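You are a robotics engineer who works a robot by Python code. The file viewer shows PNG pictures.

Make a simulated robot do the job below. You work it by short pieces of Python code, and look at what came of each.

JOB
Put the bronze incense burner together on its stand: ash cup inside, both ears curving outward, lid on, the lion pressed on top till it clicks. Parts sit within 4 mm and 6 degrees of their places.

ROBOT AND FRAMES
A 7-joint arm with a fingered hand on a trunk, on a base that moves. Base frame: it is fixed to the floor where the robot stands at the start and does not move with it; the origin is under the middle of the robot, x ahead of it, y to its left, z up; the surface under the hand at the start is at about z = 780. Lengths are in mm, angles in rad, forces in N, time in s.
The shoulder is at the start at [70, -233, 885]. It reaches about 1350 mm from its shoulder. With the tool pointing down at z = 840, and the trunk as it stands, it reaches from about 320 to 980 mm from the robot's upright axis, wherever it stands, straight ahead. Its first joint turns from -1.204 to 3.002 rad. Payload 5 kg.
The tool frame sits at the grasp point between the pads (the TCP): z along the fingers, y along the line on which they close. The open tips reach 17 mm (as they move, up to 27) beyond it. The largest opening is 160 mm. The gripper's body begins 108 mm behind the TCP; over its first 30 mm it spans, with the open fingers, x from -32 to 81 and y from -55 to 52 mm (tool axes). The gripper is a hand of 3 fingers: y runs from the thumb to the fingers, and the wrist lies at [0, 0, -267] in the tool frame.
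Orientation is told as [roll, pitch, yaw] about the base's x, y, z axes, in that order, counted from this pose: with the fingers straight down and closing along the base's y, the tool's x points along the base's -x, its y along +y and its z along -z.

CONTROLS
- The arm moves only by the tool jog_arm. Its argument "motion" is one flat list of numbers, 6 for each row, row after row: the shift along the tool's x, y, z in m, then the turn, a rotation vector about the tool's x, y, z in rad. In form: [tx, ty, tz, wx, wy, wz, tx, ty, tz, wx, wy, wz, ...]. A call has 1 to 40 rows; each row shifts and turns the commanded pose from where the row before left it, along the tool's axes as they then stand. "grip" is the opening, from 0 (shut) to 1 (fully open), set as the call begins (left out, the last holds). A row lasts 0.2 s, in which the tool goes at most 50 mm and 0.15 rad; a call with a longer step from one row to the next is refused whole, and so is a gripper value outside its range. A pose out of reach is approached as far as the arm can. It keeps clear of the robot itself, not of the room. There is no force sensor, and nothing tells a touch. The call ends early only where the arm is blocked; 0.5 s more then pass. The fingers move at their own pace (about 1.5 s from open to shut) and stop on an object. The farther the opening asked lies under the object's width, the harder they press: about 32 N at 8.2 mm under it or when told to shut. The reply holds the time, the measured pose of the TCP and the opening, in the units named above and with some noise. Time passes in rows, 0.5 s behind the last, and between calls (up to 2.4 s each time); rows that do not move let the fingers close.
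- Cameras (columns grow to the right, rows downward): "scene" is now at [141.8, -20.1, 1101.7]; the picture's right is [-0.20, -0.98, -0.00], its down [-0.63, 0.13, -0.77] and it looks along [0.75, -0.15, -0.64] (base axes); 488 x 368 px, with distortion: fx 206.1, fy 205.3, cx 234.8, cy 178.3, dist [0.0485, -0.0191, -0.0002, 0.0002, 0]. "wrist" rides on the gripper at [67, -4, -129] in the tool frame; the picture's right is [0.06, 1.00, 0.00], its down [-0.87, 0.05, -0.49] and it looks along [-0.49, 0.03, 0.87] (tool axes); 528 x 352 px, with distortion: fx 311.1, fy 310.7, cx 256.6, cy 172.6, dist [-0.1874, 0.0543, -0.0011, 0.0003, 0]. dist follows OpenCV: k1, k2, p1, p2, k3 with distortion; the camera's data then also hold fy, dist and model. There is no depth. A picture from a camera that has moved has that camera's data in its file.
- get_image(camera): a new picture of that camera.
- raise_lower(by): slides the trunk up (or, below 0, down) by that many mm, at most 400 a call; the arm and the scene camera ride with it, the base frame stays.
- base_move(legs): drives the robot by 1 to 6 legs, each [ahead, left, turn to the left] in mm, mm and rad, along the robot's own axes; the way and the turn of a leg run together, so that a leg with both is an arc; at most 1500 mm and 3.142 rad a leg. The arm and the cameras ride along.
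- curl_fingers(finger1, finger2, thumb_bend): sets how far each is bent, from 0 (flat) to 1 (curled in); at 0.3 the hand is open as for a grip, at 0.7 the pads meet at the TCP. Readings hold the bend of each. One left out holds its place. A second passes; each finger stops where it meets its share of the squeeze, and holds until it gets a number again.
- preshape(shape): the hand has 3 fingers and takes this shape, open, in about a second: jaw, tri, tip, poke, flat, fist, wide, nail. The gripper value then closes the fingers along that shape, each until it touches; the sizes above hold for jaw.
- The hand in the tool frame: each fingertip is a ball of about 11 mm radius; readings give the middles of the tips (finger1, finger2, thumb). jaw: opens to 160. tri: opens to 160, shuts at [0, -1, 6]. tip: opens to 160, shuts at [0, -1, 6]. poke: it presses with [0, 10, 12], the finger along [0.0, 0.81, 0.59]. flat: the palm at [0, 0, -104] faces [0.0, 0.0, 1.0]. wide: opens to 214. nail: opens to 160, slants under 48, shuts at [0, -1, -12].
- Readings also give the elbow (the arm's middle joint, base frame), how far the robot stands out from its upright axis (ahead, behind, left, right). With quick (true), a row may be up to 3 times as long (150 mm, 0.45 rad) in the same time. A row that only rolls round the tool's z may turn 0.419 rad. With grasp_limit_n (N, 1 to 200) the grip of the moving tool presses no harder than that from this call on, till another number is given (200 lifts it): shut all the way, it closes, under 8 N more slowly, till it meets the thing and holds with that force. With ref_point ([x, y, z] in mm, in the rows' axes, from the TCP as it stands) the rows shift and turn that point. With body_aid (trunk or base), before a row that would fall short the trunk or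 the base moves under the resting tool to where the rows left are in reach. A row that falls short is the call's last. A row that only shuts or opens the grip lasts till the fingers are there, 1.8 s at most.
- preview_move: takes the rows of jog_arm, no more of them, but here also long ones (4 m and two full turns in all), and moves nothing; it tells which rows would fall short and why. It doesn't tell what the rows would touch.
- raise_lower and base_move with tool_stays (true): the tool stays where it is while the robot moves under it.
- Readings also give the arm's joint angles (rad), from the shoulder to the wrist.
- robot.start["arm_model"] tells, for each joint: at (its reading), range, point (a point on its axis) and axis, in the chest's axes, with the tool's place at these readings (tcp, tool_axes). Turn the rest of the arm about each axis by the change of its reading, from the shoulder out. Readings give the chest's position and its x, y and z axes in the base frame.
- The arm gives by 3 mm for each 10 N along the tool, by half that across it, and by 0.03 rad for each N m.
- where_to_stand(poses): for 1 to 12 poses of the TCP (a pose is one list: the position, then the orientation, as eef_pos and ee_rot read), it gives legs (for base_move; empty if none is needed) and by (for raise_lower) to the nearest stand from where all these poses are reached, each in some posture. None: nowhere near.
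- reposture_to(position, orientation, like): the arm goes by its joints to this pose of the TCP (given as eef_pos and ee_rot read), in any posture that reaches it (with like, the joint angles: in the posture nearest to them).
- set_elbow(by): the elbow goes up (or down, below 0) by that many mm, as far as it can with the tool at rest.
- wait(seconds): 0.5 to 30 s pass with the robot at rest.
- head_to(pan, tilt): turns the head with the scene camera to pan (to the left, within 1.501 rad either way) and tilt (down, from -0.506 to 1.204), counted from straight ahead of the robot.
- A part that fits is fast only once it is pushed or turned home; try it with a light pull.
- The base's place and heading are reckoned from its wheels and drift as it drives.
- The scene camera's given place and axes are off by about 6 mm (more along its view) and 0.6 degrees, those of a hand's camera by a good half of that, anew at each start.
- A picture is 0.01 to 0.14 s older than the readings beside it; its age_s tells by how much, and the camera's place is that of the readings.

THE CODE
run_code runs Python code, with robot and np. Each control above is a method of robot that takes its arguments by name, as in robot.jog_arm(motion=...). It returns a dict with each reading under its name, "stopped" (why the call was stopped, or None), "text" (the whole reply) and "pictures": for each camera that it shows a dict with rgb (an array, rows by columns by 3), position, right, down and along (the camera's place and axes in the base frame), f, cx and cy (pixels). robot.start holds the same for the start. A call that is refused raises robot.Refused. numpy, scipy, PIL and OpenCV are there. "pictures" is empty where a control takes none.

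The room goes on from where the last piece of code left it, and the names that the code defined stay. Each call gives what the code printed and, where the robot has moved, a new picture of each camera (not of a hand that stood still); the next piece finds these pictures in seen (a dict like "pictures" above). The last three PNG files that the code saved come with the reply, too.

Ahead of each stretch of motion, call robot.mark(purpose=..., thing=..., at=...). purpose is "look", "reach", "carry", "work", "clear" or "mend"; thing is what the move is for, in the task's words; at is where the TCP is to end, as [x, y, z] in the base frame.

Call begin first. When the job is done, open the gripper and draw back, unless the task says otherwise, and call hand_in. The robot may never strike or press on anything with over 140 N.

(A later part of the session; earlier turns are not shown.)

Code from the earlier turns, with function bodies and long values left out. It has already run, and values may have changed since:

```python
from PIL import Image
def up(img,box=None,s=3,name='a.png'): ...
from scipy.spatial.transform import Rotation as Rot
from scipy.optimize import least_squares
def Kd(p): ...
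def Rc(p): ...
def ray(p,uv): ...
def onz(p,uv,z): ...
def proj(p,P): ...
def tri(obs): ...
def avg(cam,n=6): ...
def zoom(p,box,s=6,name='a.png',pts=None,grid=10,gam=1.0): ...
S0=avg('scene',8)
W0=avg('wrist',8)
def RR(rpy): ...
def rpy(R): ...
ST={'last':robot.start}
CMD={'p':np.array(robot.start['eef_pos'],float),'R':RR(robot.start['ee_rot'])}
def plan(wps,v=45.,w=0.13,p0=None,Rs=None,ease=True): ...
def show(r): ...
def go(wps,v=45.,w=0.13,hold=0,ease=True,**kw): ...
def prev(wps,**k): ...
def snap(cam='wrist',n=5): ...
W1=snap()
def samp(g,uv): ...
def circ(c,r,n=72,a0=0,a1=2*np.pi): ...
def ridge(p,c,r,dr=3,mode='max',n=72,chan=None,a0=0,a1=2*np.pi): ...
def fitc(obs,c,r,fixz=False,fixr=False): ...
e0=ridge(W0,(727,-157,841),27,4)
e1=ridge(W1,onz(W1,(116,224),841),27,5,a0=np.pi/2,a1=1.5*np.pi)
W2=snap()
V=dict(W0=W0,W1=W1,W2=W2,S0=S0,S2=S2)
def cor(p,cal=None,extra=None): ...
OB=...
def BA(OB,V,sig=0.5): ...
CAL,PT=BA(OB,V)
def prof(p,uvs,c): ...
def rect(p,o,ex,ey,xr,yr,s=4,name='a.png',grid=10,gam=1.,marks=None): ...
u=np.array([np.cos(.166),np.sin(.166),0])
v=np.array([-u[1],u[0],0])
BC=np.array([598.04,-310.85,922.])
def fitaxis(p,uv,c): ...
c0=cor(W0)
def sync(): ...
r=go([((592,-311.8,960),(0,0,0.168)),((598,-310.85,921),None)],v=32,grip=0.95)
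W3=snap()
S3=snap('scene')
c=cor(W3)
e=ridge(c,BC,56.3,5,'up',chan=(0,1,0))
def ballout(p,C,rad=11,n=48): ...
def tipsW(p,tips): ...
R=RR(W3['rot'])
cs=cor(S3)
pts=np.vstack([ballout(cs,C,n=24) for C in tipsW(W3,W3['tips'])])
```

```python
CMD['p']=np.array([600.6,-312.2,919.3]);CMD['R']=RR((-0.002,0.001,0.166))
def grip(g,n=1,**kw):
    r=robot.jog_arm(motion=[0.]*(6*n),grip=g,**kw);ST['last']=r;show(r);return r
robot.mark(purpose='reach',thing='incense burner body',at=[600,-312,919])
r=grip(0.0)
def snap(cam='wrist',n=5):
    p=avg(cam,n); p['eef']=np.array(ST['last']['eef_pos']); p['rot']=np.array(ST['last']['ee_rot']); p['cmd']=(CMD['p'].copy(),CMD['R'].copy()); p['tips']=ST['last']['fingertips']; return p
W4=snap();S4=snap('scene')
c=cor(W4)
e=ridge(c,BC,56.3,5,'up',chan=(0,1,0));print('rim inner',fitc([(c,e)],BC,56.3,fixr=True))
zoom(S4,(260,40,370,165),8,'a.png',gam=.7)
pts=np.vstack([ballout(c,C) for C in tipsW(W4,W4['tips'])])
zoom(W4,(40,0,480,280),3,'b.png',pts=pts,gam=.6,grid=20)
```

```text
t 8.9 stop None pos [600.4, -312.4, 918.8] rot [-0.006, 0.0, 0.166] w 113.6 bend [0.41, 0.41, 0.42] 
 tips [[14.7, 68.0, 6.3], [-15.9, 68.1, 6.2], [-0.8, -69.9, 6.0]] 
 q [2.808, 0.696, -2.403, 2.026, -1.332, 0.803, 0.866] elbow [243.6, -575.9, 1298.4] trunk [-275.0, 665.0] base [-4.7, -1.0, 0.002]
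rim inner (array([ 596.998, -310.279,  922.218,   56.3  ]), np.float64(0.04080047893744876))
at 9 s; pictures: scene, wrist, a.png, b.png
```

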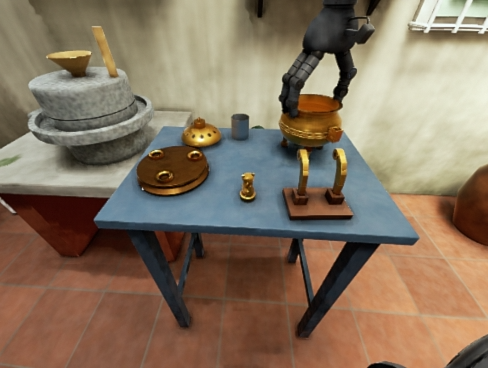

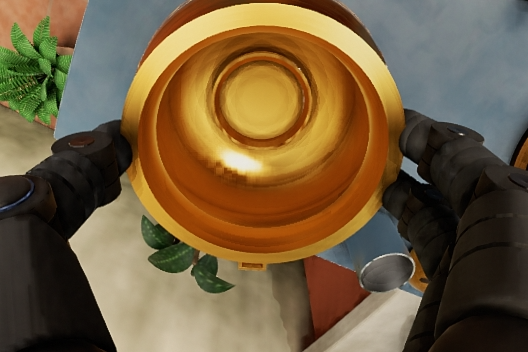

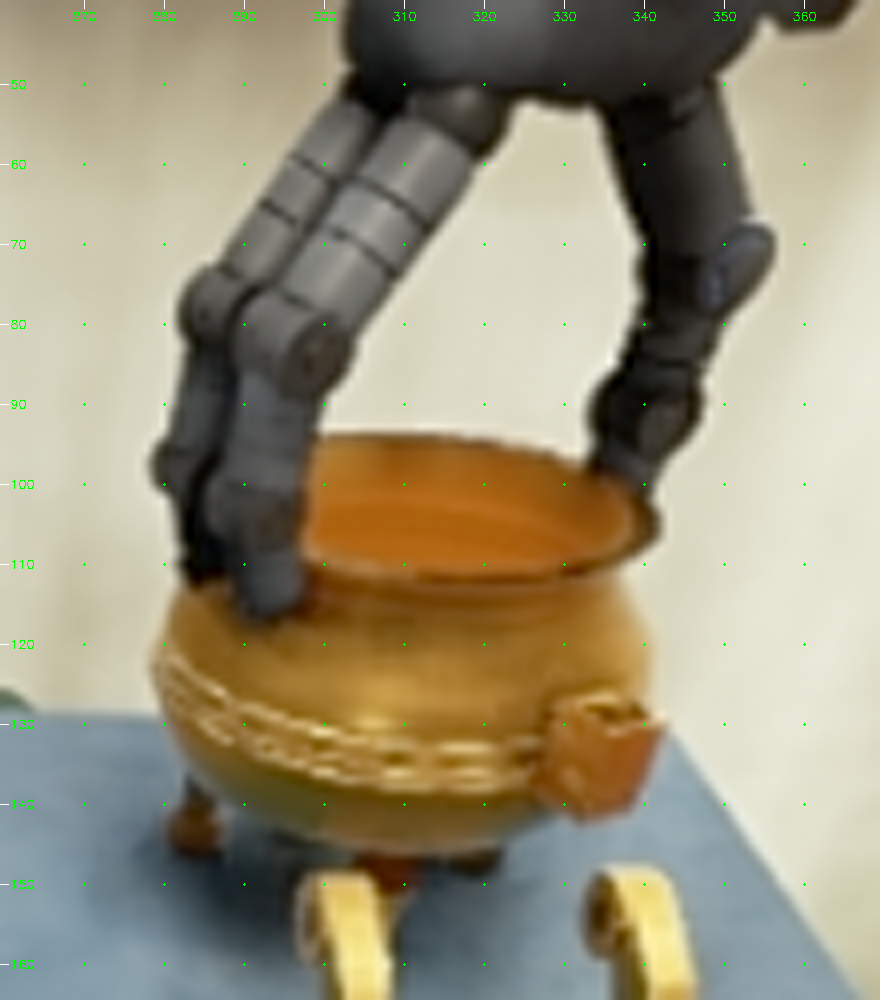

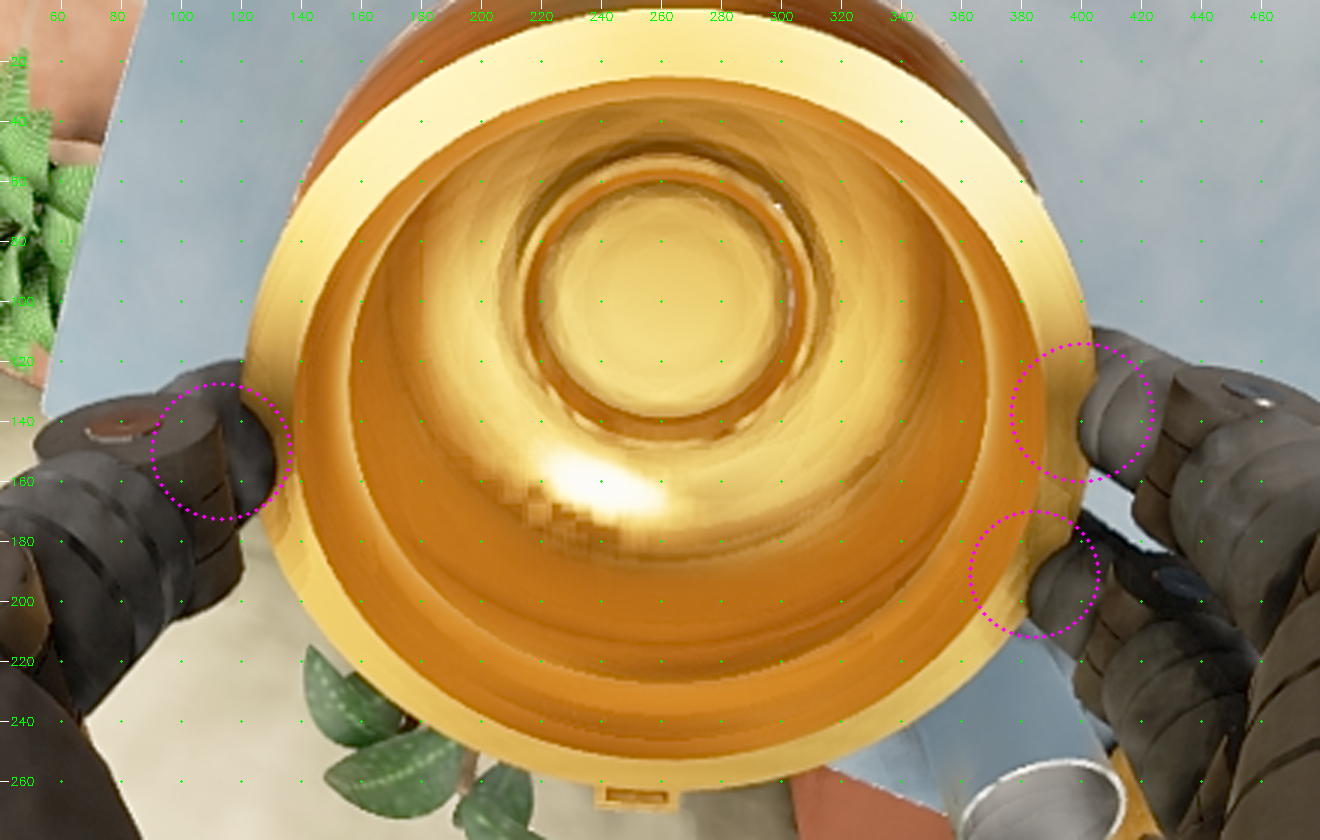

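```python
V.update(W3=W3,S3=S3,W4=W4)
TIP=[('W3',0,[(437,111.5),(425,116.5),(418.5,125),(416.5,133),(418.5,142)]),('W3',1,[(419,166.7),(408,170.5),(402,178),(400.3,185),(402,193)]),('W3',2,[(81,117.7),(92,120.5),(100,128),(103.8,138),(103,148),(70,120.3)])]
OB['rim']=[('W2',proj(cor(W2),BC)[0]),('S0',proj(S0,(592.844,-305.668,920))[0]),('W3',proj(cor(W3),(596.93,-310.23,922.18))[0])]
OB['cup']=OB['cup'][:4]
e=ridge(cor(W3),PT['cup'],27,5,a0=np.pi/2,a1=1.5*np.pi);x_,m_=fitc([(cor(W3),e)],PT['cup'],27,fixz=True);print(x_,m_)
OB['cup'].append(('W3',proj(cor(W3),(x_[0],x_[1],PT['cup'][2]))[0]))
def BA(OB,V,sig=0.5,verbose=True):
    names=list(OB);vn=sorted({v for n in OB for v,_ in OB[n]})
    X0=np.array([tri([(V[v],uv) for v,uv in OB[n]])[0] for n in names])
    pw=np.array([2.5,2.5,3.5,4,4,4.]);ps=np.array([4,4,7,7,7,7.]);pe=np.array([.5,.5,.5,1,1,1.])
    nE=6*len(vn)
    def f(x):
        cal=x[:12];E=x[14:14+nE].reshape(-1,6);X=x[14+nE:].reshape(-1,3)
        C={v:cor(V[v],cal,E[i]) for i,v in enumerate(vn)}
        r=[cal[:6]/pw,cal[6:]/ps,(E/pe).ravel(),(x[12:14]-[10,11])/.7]
        for n,P in zip(names,X):
            for v,uv in OB[n]: r.append((proj(C[v],P)[0]-uv)/sig)
        for v,i,uvs in TIP:
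            p=dict(V[v]);R=RR(p['rot']);p['position']=p['eef']+R@np.array([65.4,-4.4,-128.8])
            p=cor(p,cal);d=tipsW(V[v],V[v]['tips'])[i]-p['position'];rr=ray(p,uvs)
            r.append((np.linalg.norm(np.cross(rr,d),axis=1)-x[12+(i==2)])/.7)
        r.append([(X[names.index('cFL'),2]-X[names.index('cNL'),2])/1.,(X[names.index('r1'),2]-X[names.index('r2'),2])/.5,(X[names.index('r1'),2]-X[names.index('r3'),2])/.5])
        return np.concatenate(r)
    s=least_squares(f,np.r_[np.zeros(12),10,11,np.zeros(nE),X0.ravel()],loss='soft_l1',f_scale=1.5)
    cov=np.linalg.inv(s.jac.T@s.jac)
    print('cal',s.x[:14],'\nsd ',np.sqrt(np.diag(cov))[:14],'cost',s.cost)
    X=s.x[14+nE:].reshape(-1,3);E=s.x[14:14+nE].reshape(-1,6)
    if verbose:
        for n,P in zip(names,X): print(n,P,[round(float(np.linalg.norm(proj(cor(V[v],s.x[:12],E[vn.index(v)]),P)[0]-uv)),1) for v,uv in OB[n]])
    return s.x[:12],dict(zip(names,X))
CAL,PT=BA(OB,V)
SC=(PT['r1']+PT['r2']+PT['r3'])/3;print('stand',SC,[np.degrees(np.arctan2(*(PT[k]-SC)[1::-1])) for k in('r1','r2','r3')],[np.linalg.norm(PT[k]-SC) for k in('r1','r2','r3')])
print('foot',np.degrees(np.arctan2(*(PT['f1']-PT['rim'])[1::-1])),np.linalg.norm((PT['f1']-PT['rim'])[:2]),'sock',np.degrees(np.arctan2(*(PT['rim']-PT['sN'])[1::-1])))
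P=onz(cor(W1),(19.5,49),PT['f1'][2]);print(P,np.degrees(np.arctan2(*(P-PT['rim'])[1::-1])),np.linalg.norm((P-PT['rim'])[:2]))
```

```text
[ 725.973 -154.293  846.009   27.076] 0.13367661433517952
cal [-1.698  1.327  3.736  1.301  0.463 -1.326 -1.424 -3.449 -7.075 -0.449  0.428  6.655  9.966 11.585] 
sd  [0.761 0.641 0.911 2.995 3.124 1.998 2.423 2.575 2.251 4.353 4.215 4.119 0.518 0.473] cost 7.535741612195972
cFL [859.779  92.364 778.008] [0.1, 0.1, 0.6]
cNL [457.18  205.75  777.782] [0.1, 0.2]
peg [739.934 -32.639 849.457] [0.0, 0.1, 0.2]
knob [739.444 -32.645 841.393] [0.2, 0.3, 0.2]
cup [ 727.97  -155.698  846.226] [0.2, 0.2, 0.2, 0.2, 0.1]
r1 [620.918  89.639 817.211] [0.1, 0.1, 0.2]
r2 [593.885  -7.264 817.187] [0.0, 0.1]
r3 [523.515  64.788 817.204] [0.1, 0.2]
f1 [ 645.17  -273.985  785.212] [0.2, 0.2, 0.3]
sN [ 511.367 -326.118  892.482] [0.1, 0.2]
rim [ 599.721 -311.16   921.961] [0.3, 0.2, 0.2]
lionhead [ 455.525 -111.077  834.946] [0.1, 0.2]
stand [579.44   49.054 817.201] [np.float64(44.3758959712021), np.float64(-75.6138916752487), np.float64(164.2867180902388)] [np.float64(58.031321171671884), np.float64(58.14171705350163), np.float64(58.095562493214125)]
foot 39.28132320397124 58.71524357810302 sock 9.608836563402445
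[ 546.089 -290.334  785.212] 158.77878609520795 57.534354790568045
at 9 s; pictures: none, as the robot has not moved
```

```python
robot.mark(purpose='carry',thing='incense burner body',at=[580.3,47.8,974])
r=go([((600.6,-312.2,950),None),((599,-295,980),(0,0,0.17)),((596,-240,990),(0,0,0.185)),((582,10,988),(0,0,0.245)),((580.3,47.8,975),(0,0,0.2515))],v=30,hold=1)
W5=snap();S5=snap('scene')
c=cor(W5)
g=W5['eef']+(0,0,3)
e=ridge(c,g,56.3,6,'up',chan=(0,1,0));print('rim inner',fitc([(c,e)],g,56.3,fixr=True))
zoom(S5,(120,60,230,205),8,'a.png',gam=.7)
```

```text
t 12.9 stop None pos [581.4, 50.1, 977.8] rot [-0.001, -0.003, 0.252] w 112.8 bend [0.41, 0.41, 0.42] 
 tips [[14.7, 68.0, 6.3], [-15.9, 68.1, 6.2], [-0.8, -69.9, 6.0]] 
 q [2.641, 0.258, -1.967, 1.855, -1.182, 0.953, 1.328] elbow [348.7, -341.9, 1363.2] trunk [-275.0, 665.0] base [-4.7, -1.0, 0.002]
 err [1.1 2.3 2.8] [-0.    -0.003  0.   ]
rim inner (array([581.573,  49.558, 979.54 ,  56.3  ]), np.float64(0.13334648731603949))
at 13 s; pictures: scene, wrist, a.png
```

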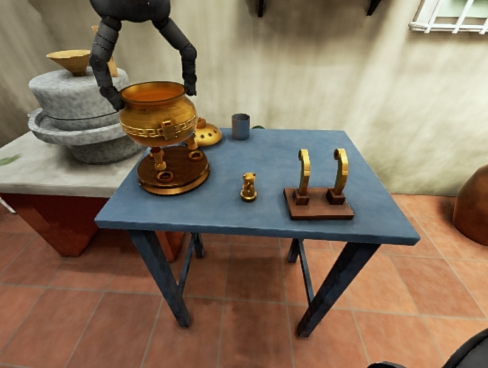

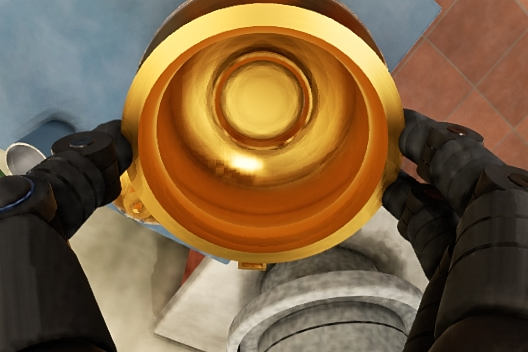

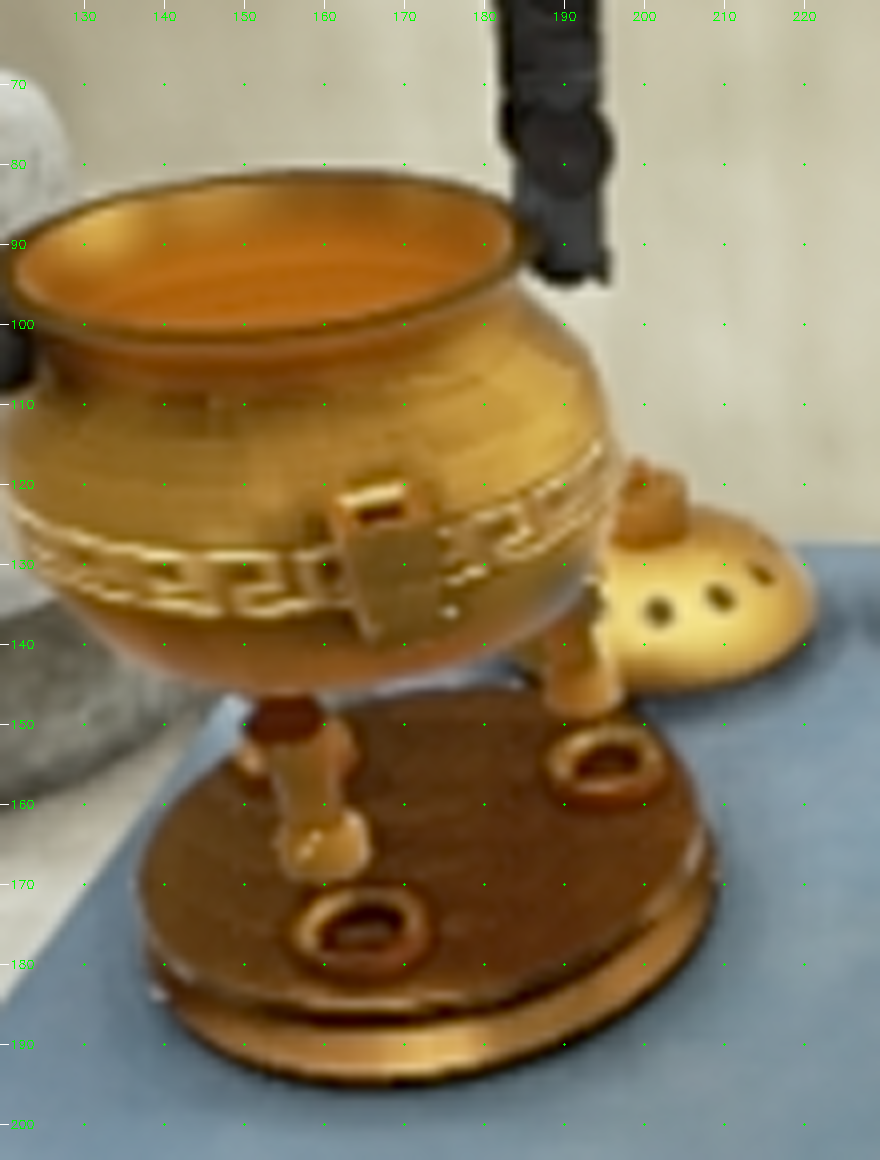

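```python
cs=cor(S5);print(S5['position'],S0['position'])
ctr=np.array([581.57,49.56,979.54-136.8])
pts=[ballout(cs,ctr+58.1*np.array([np.cos(a),np.sin(a),0]),10,20) for a in np.radians([44.35,164.35,-75.65])]+[proj(cs,circ(PT[k],16.2,30)) for k in('r1','r2','r3')]
zoom(S5,(135,125,215,195),14,'a.png',pts=np.vstack(pts),gam=.7)
c1=cor(W1)
for z in (805,810,815):
    e=ridge(c1,(*SC[:2],z),81,5,'edge',chan=(1,0,-1),a0=-.9,a1=1.9);print(z,fitc([(c1,e)],(*SC[:2],z),81,fixz=True))
_=rect(c1,(*SC[:2],811),(0,1,0),(1,0,0),(-95,95),(-95,95),6,'b.png')
```

```text
[ 142.3  -20.  1101.5] [ 141.8  -20.1 1101.7]
805 (array([579.62 ,  49.302, 805.   ,  84.879]), np.float64(0.08622128347067815))
810 (array([578.887,  48.89 , 810.   ,  83.573]), np.float64(0.08337892980711104))
815 (array([577.217,  47.726, 815.   ,  82.259]), np.float64(0.08119149454697805))
at 13 s; pictures: a.png, b.png
```

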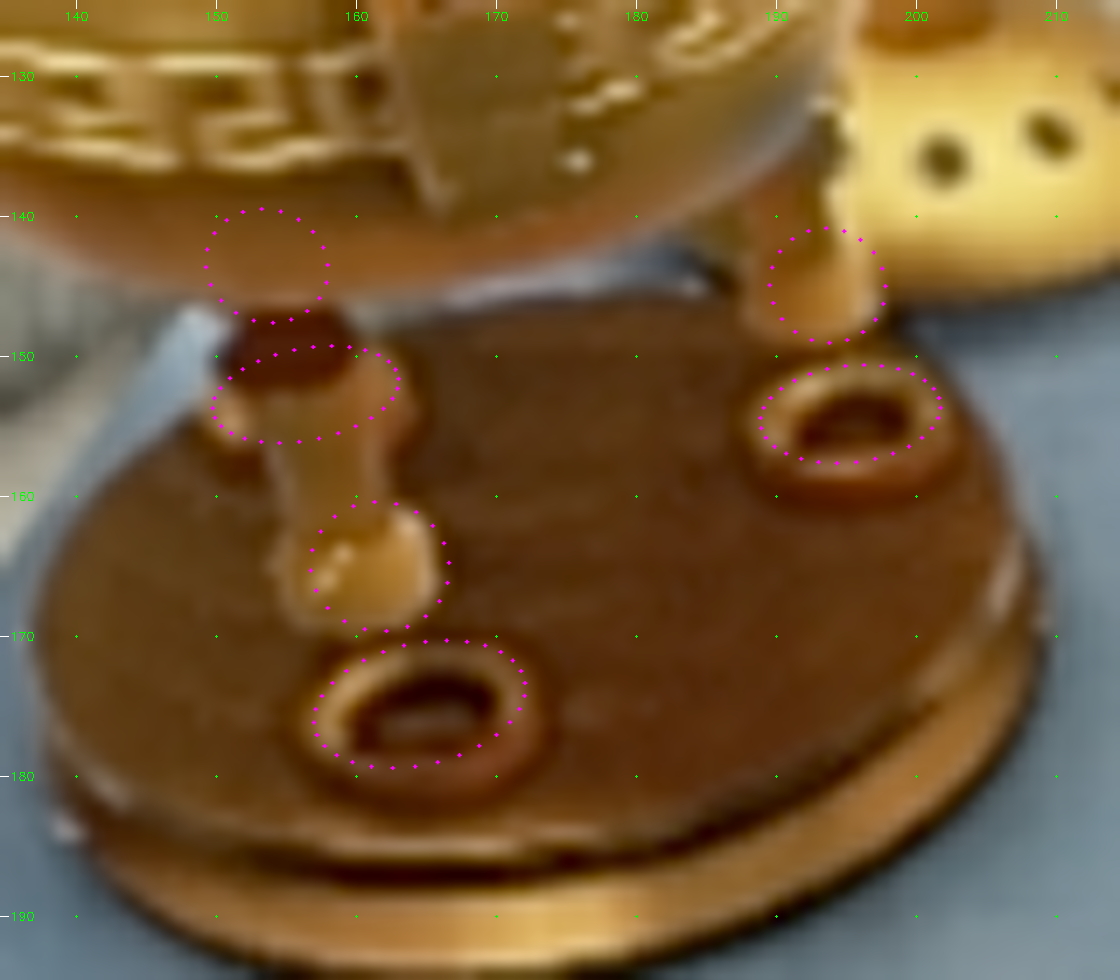

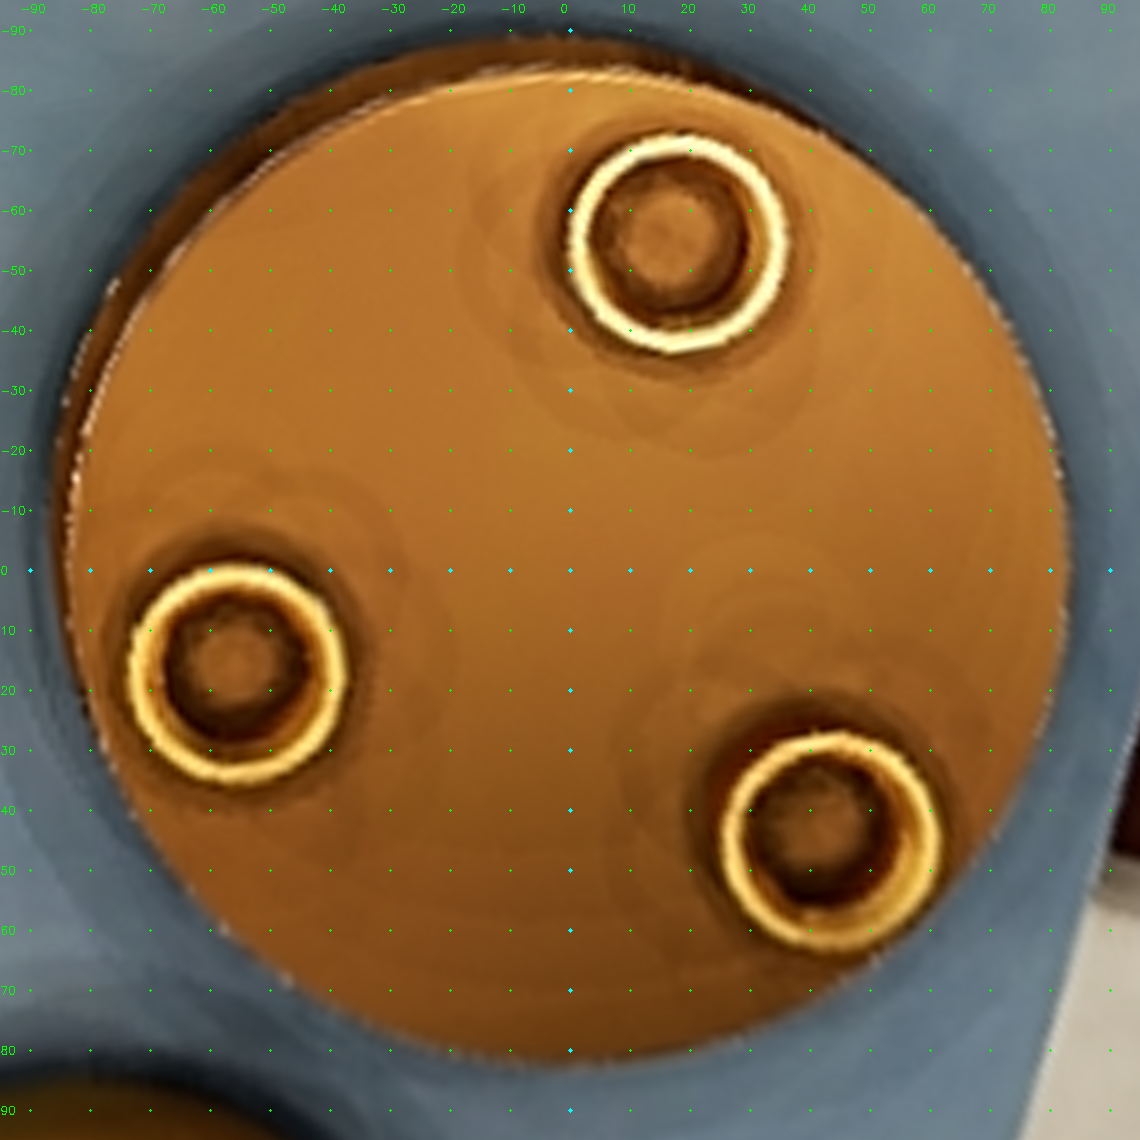

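```python
robot.mark(purpose='carry',thing='incense burner body',at=[579.5,48.3,949])
p0=CMD['p'].copy()
r=go([(p0+(-1.8,-1.8,-9),(-0.003,0.002,0.2515)),(p0+(-1.8,-1.8,-28.5),None)],v=7,hold=1)
W6=snap();S6=snap('scene')
c=cor(W6)
g=W6['eef']+(0,0,3)
e=ridge(c,g,56.3,6,'up',chan=(0,1,0));print('rim inner',fitc([(c,e)],g,56.3,fixr=True))
zoom(S6,(120,80,230,205),9,'a.png',gam=.7)
```

```text
t 14.8 stop None pos [578.2, 46.5, 949.0] rot [-0.001, 0.005, 0.252] w 112.8 bend [0.41, 0.41, 0.42] 
 tips [[14.7, 68.0, 6.3], [-15.9, 68.1, 6.2], [-0.8, -69.9, 6.0]] 
 q [2.609, 0.271, -1.96, 1.899, -1.157, 0.915, 1.372] elbow [363.4, -348.6, 1350.1] trunk [-275.0, 665.0] base [-4.7, -1.0, 0.002]
 err [-0.3  0.5  2.5] [0.001 0.003 0.   ]
rim inner (array([577.932,  47.265, 952.031,  56.3  ]), np.float64(0.1333085582984026))
at 15 s; pictures: scene, wrist, a.png
```

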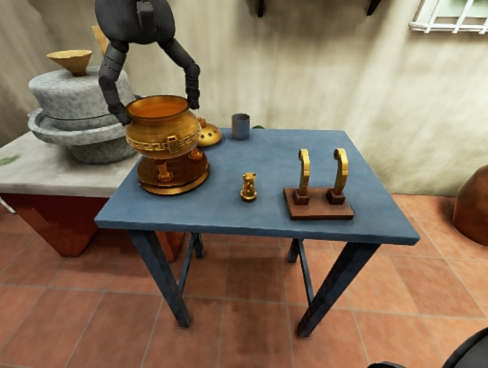

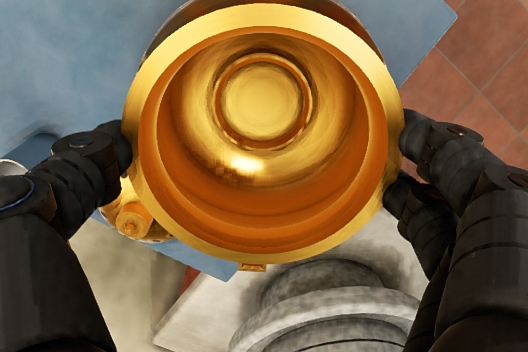

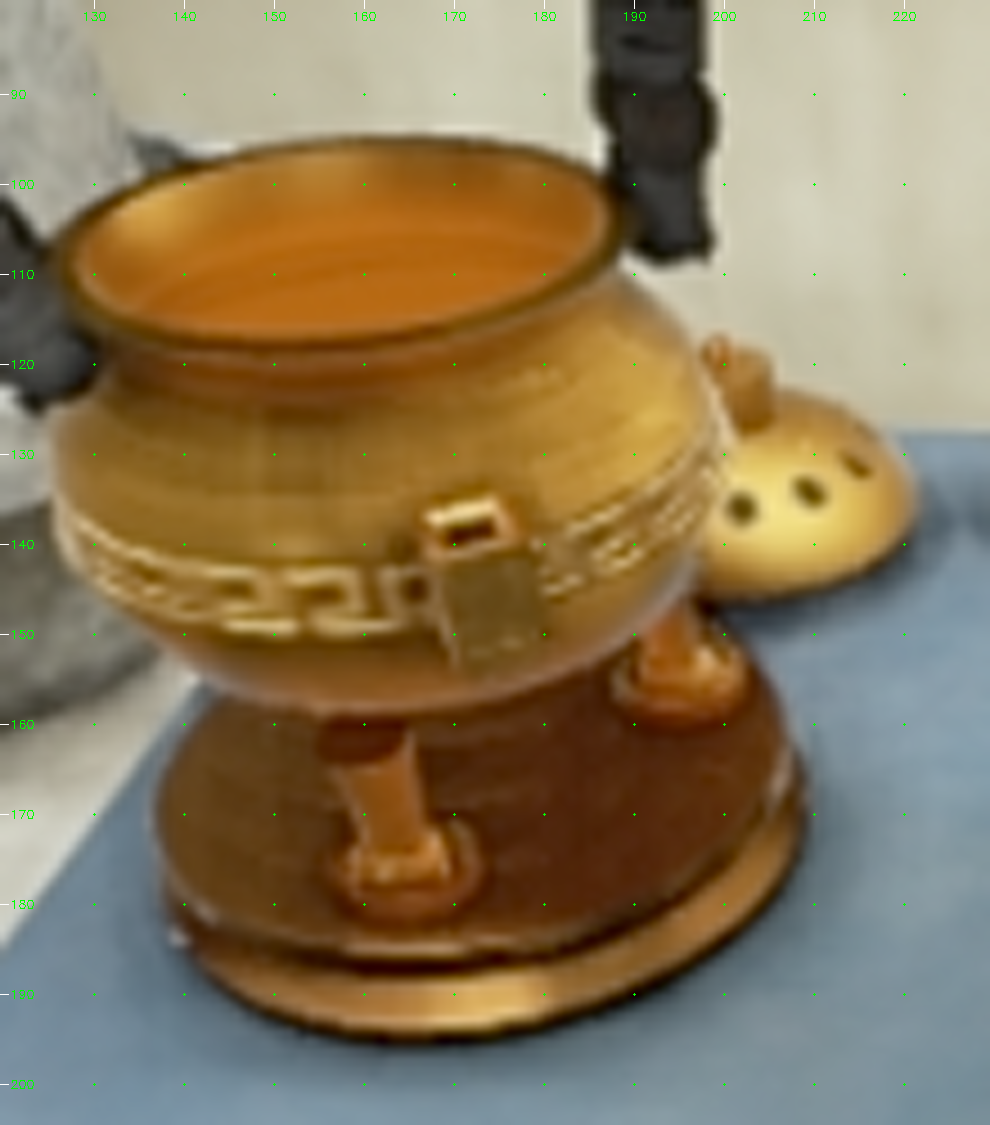

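```python
r=go([(CMD['p']+(0.6,0.6,-1.8),None)],v=5)
robot.mark(purpose='clear',thing='incense burner body',at=[580,45,995])
r=grip(0.95)
W7=snap();c=cor(W7)
g=W7['eef']+(0,0,3)
e=ridge(c,g,56.3,6,'up',chan=(0,1,0));x_,m_=fitc([(c,e)],g,56.3,fixr=True);print('rim inner',x_,m_)
B7=x_[:3]
r=go([((580,45,1000),(0,0,0.24))],v=30)
W8=snap();S8=snap('scene');c=cor(W8)
e=ridge(c,B7,56.3,5,'up',chan=(0,1,0));print('rim inner',fitc([(c,e)],B7,56.3,fixr=True))
zoom(S8,(120,80,230,205),9,'a.png',gam=.7)
```

```text
t 15.1 stop None pos [577.3, 46.6, 949.8] rot [-0.005, -0.002, 0.252] w 112.7 bend [0.41, 0.41, 0.42] 
 tips [[14.7, 68.0, 6.3], [-15.9, 68.1, 6.2], [-0.8, -69.9, 6.0]] 
 q [2.611, 0.269, -1.958, 1.901, -1.159, 0.909, 1.374] elbow [361.9, -346.3, 1352.5] trunk [-275.0, 665.0] base [-4.7, -1.0, 0.002]
 err [-1.8  0.   5.1] [-0.001 -0.004  0.   ]
t 16.7 stop None pos [578.4, 47.3, 946.3] rot [-0.001, 0.0, 0.251] w 150.9 bend [0.32, 0.32, 0.33] 
 tips [[14.9, 87.8, 6.8], [-15.3, 86.7, 5.7], [0.4, -87.7, 4.9]] 
 q [2.604, 0.271, -1.957, 1.902, -1.155, 0.906, 1.375] elbow [364.1, -348.8, 1349.6] trunk [-275.0, 665.0] base [-4.7, -1.0, 0.002]
rim inner [578.573  48.731 951.801  56.3  ] 0.05771881265612677
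t 17.8 stop None pos [580.8, 46.0, 1001.1] rot [0.001, 0.001, 0.242] w 150.9 bend [0.32, 0.32, 0.33] 
 tips [[14.9, 87.8, 6.8], [-15.3, 86.7, 5.7], [0.4, -87.7, 4.9]] 
 q [2.672, 0.251, -1.983, 1.82, -1.206, 1.0, 1.29] elbow [332.8, -339.3, 1369.4] trunk [-275.0, 665.0] base [-4.7, -1.0, 0.002]
 err [0.8 1.  1.1] [0.001 0.001 0.002]
rim inner (array([578.514,  49.572, 951.657,  56.3  ]), np.float64(0.04594355026533847))
at 18 s; pictures: scene, wrist, a.png
```

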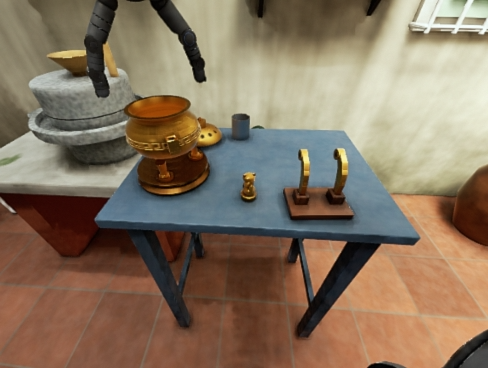

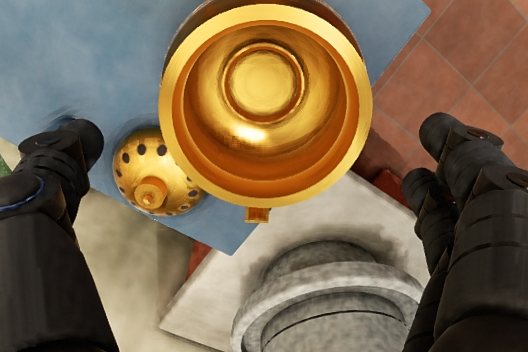

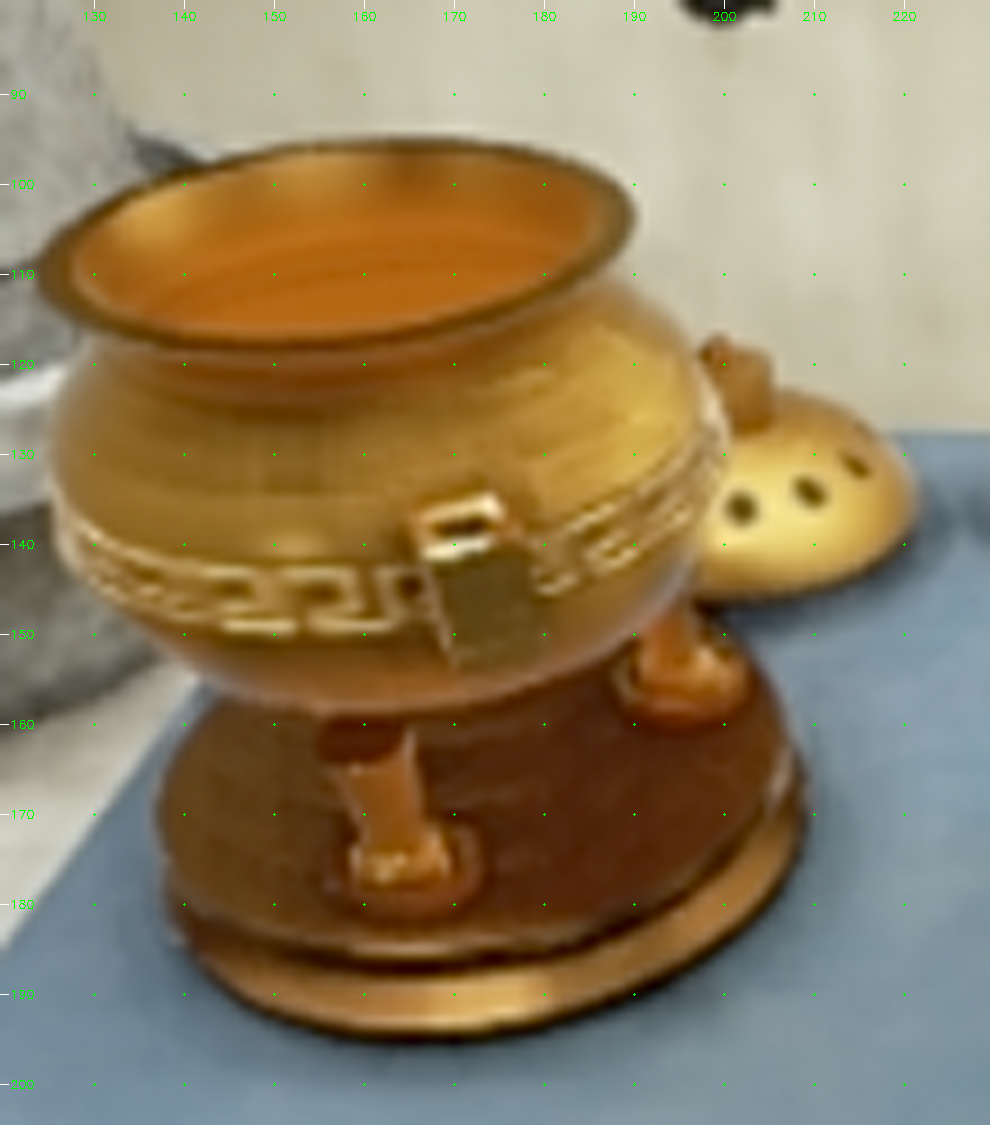

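```python
B=np.array([578.55,49.15,951.7])
c7,c8=cor(W7),cor(W8)
def radial(p,c,zs,rs,a0,a1,name):
    # for each z, mean brightness vs r, in sector
    pass
u=np.array([np.cos(.252),np.sin(.252),0]);v=np.array([-u[1],u[0],0])
ims=[rect(c7,(*B7[:2],z),v,u,(-42,42),(-42,42),7,None) for z in (858,864)]
Image.fromarray(np.hstack(ims)).save('a.png')
ims=[rect(c7,(*B7[:2],z),v,u,(-62,62),(-62,62),6,None) for z in (932,937)]
Image.fromarray(np.hstack(ims)).save('b.png')
_=rect(c8,(*B[:2],923.5),v,u,(-40,40),(60,115),10,'c.png',grid=5)
```

```text
at 18 s; pictures: a.png, b.png, c.png
```

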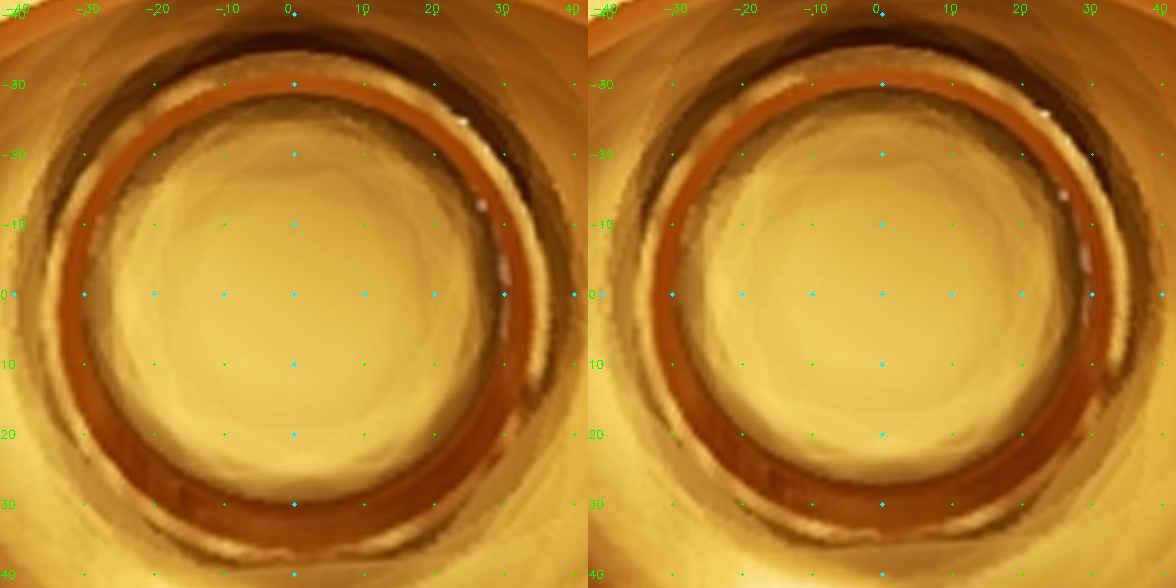

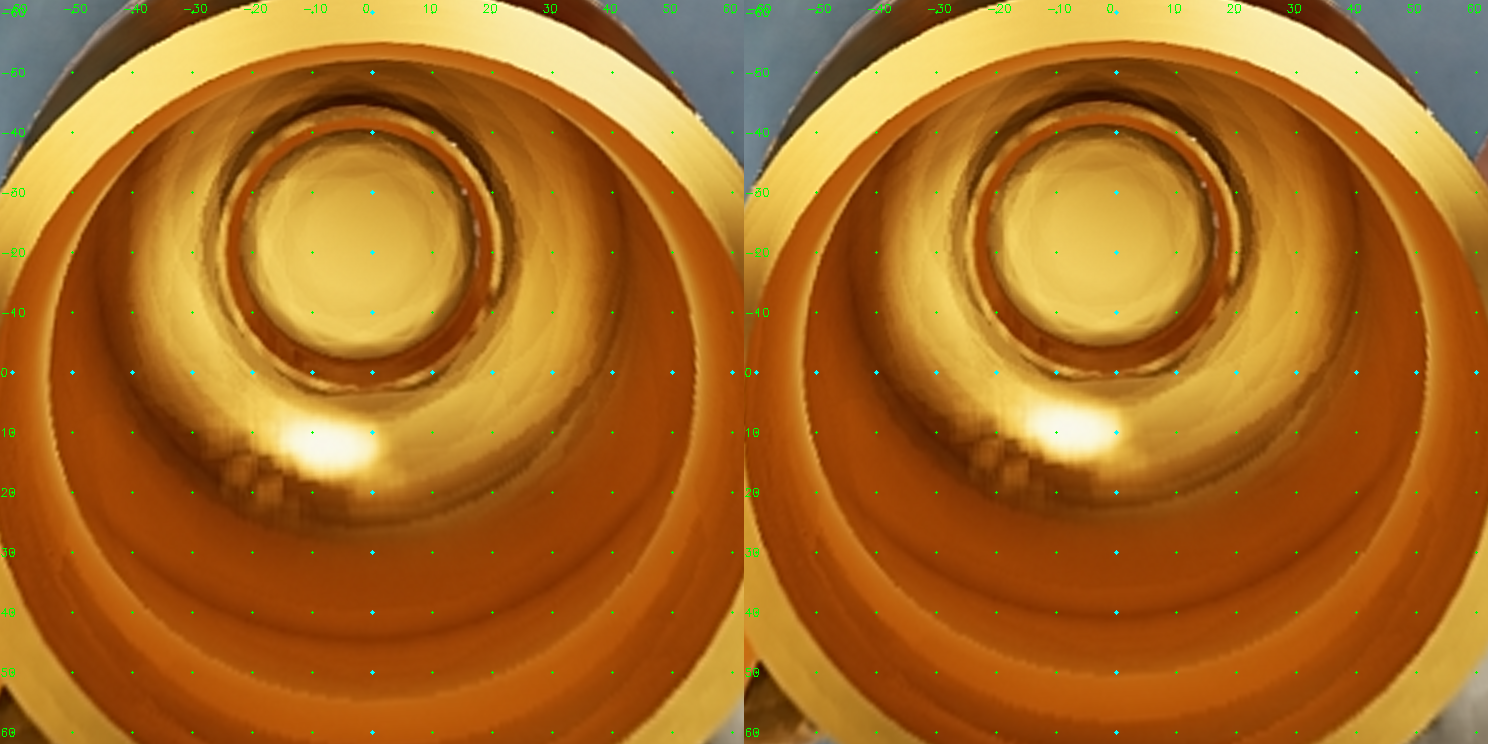

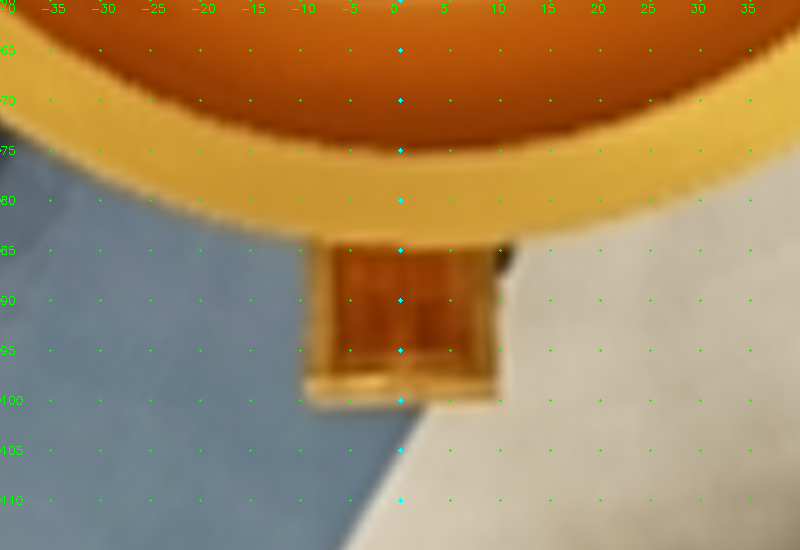

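```python
robot.mark(purpose='reach',thing='ash cup',at=[725,-156,880])
r=go([((655,-85,995),(0,0,0.2)),((715,-150,930),(0,0,0.15)),((725,-156,882),(0,0,0.15))],v=40,grip=0.46,hold=1)
W9=snap();S9=snap('scene');c=cor(W9);cs=cor(S9)
e=ridge(c,PT['cup'],27,4);x_,m_=fitc([(c,e)],PT['cup'],27,fixz=True);print('cup',x_,m_)
print(fitc([(c,e),(cor(W0),e0),(cor(W1),e1)],PT['cup'],27))
R=RR(S9['rot']);_=rect(cs,S9['eef'],-R[:,1],R[:,2],(-100,100),(-130,110),5,'a.png',gam=.6)
pts=np.vstack([ballout(c,C) for C in tipsW(W9,W9['tips'])]+[e])
zoom(W9,(100,40,440,260),4,'b.png',pts=pts,gam=.6,grid=20)
```

```text
t 19.9 stop None pos [724.0, -154.9, 882.8] rot [0.001, -0.001, 0.156] w 73.6 bend [0.52, 0.52, 0.51] 
 tips [[14.4, 47.4, 6.1], [-15.1, 47.1, 5.7], [1.1, -48.8, 5.1]] 
 q [2.557, 0.422, -2.297, 1.791, -1.168, 0.798, 1.045] elbow [378.1, -438.8, 1308.7] trunk [-275.0, 665.0] base [-4.7, -1.0, 0.002]
 err [-1.   1.1  0.8] [ 0.001 -0.001  0.006]
cup [ 726.935 -157.361  846.26    26.789] 0.13237711856743672
(array([ 728.386, -156.463,  845.051,   26.645]), np.float64(0.4035210352368743))
at 20 s; pictures: scene, wrist, a.png, b.png
```

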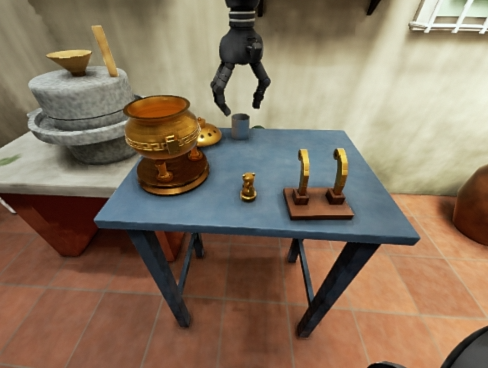

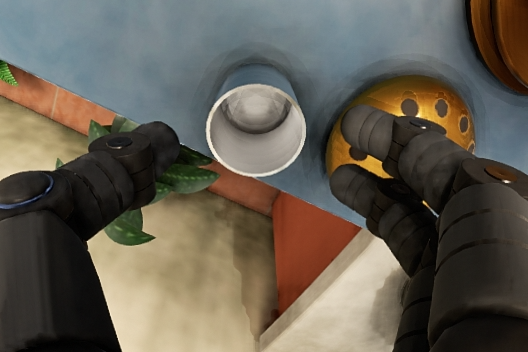

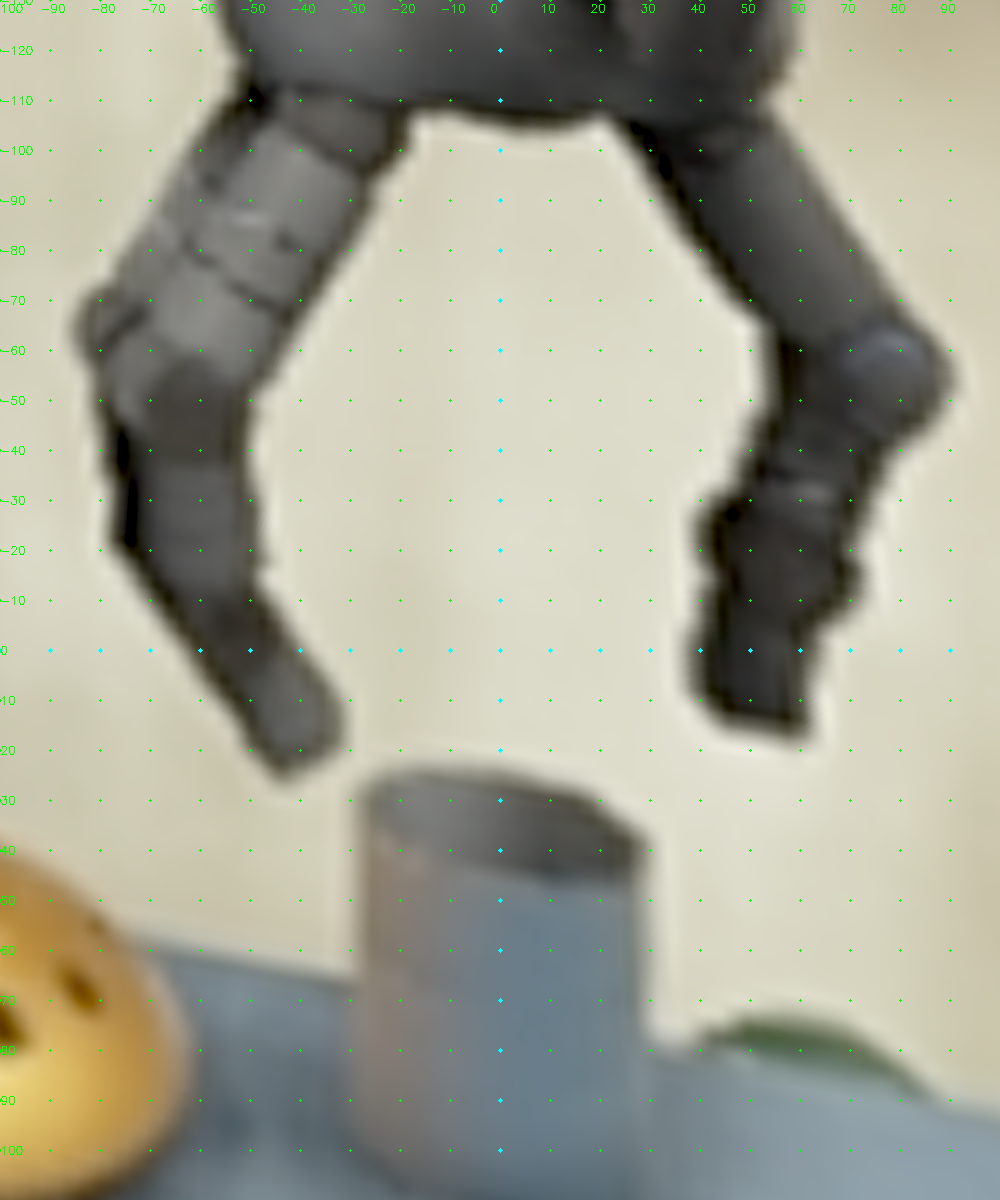

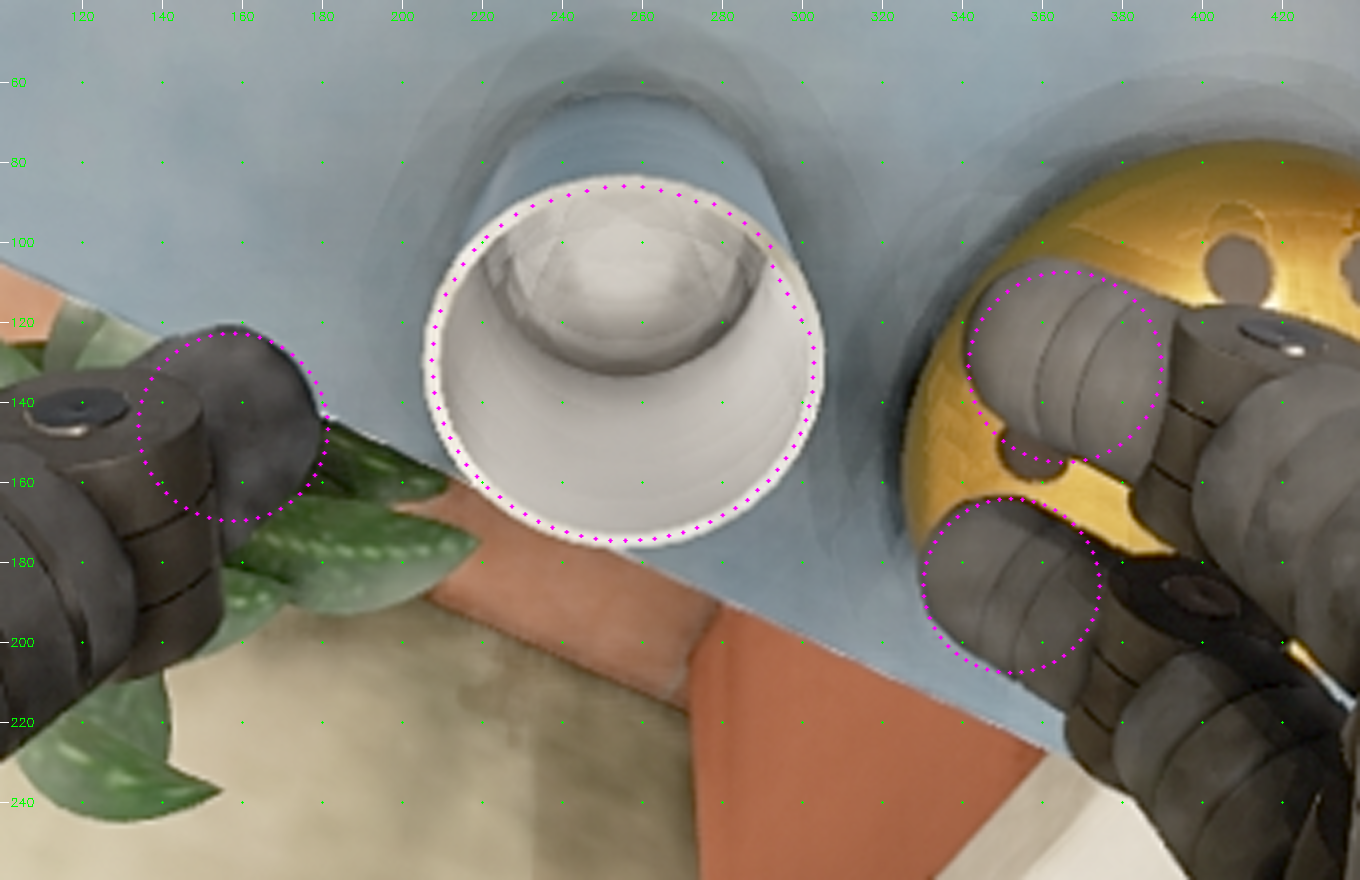

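```python
def toolcam(W):
    p=dict(W);R=RR(W['rot']);Rt=Rot.from_rotvec([-0.4143,-0.3865,1.4722]).as_matrix()
    p['position']=np.array([65.4,-4.4,-128.8]);p['right'],p['down'],p['along']=Rt.T
    return cor(p)
def onx(p,uv,x):
    r=ray(p,uv);o=p['position'];return o+r*((x-o[0])/r[:,0])[:,None]
TC=toolcam(W9)
for n,W,f,t in (('W3',W3,(474.5,134),(50.5,139.5)),('W4',W4,(456,131),(80,142.5)),('W9',W9,(421,123.5),(119,141.5))):
    print(n,W['tips'],[onx(TC,f,x)[0] for x in(24,26)],[onx(TC,t,x)[0] for x in(11,13)])
a=rect(TC,(24,0,0),(0,1,0),(0,0,-1),(20,100),(-30,80),8,None,gam=.45)
b=rect(TC,(11,0,0),(0,1,0),(0,0,-1),(-100,-20),(-30,80),8,None,gam=.45)
Image.fromarray(np.hstack([b,a])).save('a.png')
R=RR(S5['rot']);_=rect(cor(S5),S5['eef'],-R[:,1],R[:,2],(-120,120),(-130,40),5,'b.png',gam=.5)
```

```text
W3 [[15.2, 86.0, 7.1], [-14.5, 86.5, 7.1], [-0.1, -87.8, 5.0]] [array([ 24.   ,  88.725, -14.943]), array([ 26.   ,  83.785, -20.752])] [array([ 11.   , -87.784, -17.012]), array([ 13.   , -84.592, -21.268])]
W4 [[14.7, 68.0, 6.3], [-15.9, 68.1, 6.2], [-0.8, -69.9, 6.0]] [array([ 24.   ,  80.317, -13.533]), array([ 26.   ,  75.815, -19.416])] [array([ 11.   , -73.262, -18.656]), array([ 13.   , -70.636, -22.849])]
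W9 [[14.4, 47.4, 6.1], [-15.1, 47.1, 5.7], [1.1, -48.8, 5.1]] [array([24.   , 66.253, -8.309]), array([ 26.   ,  62.485, -14.465])] [array([ 11.   , -57.504, -16.083]), array([ 13.   , -55.492, -20.376])]
at 20 s; pictures: a.png, b.png
```

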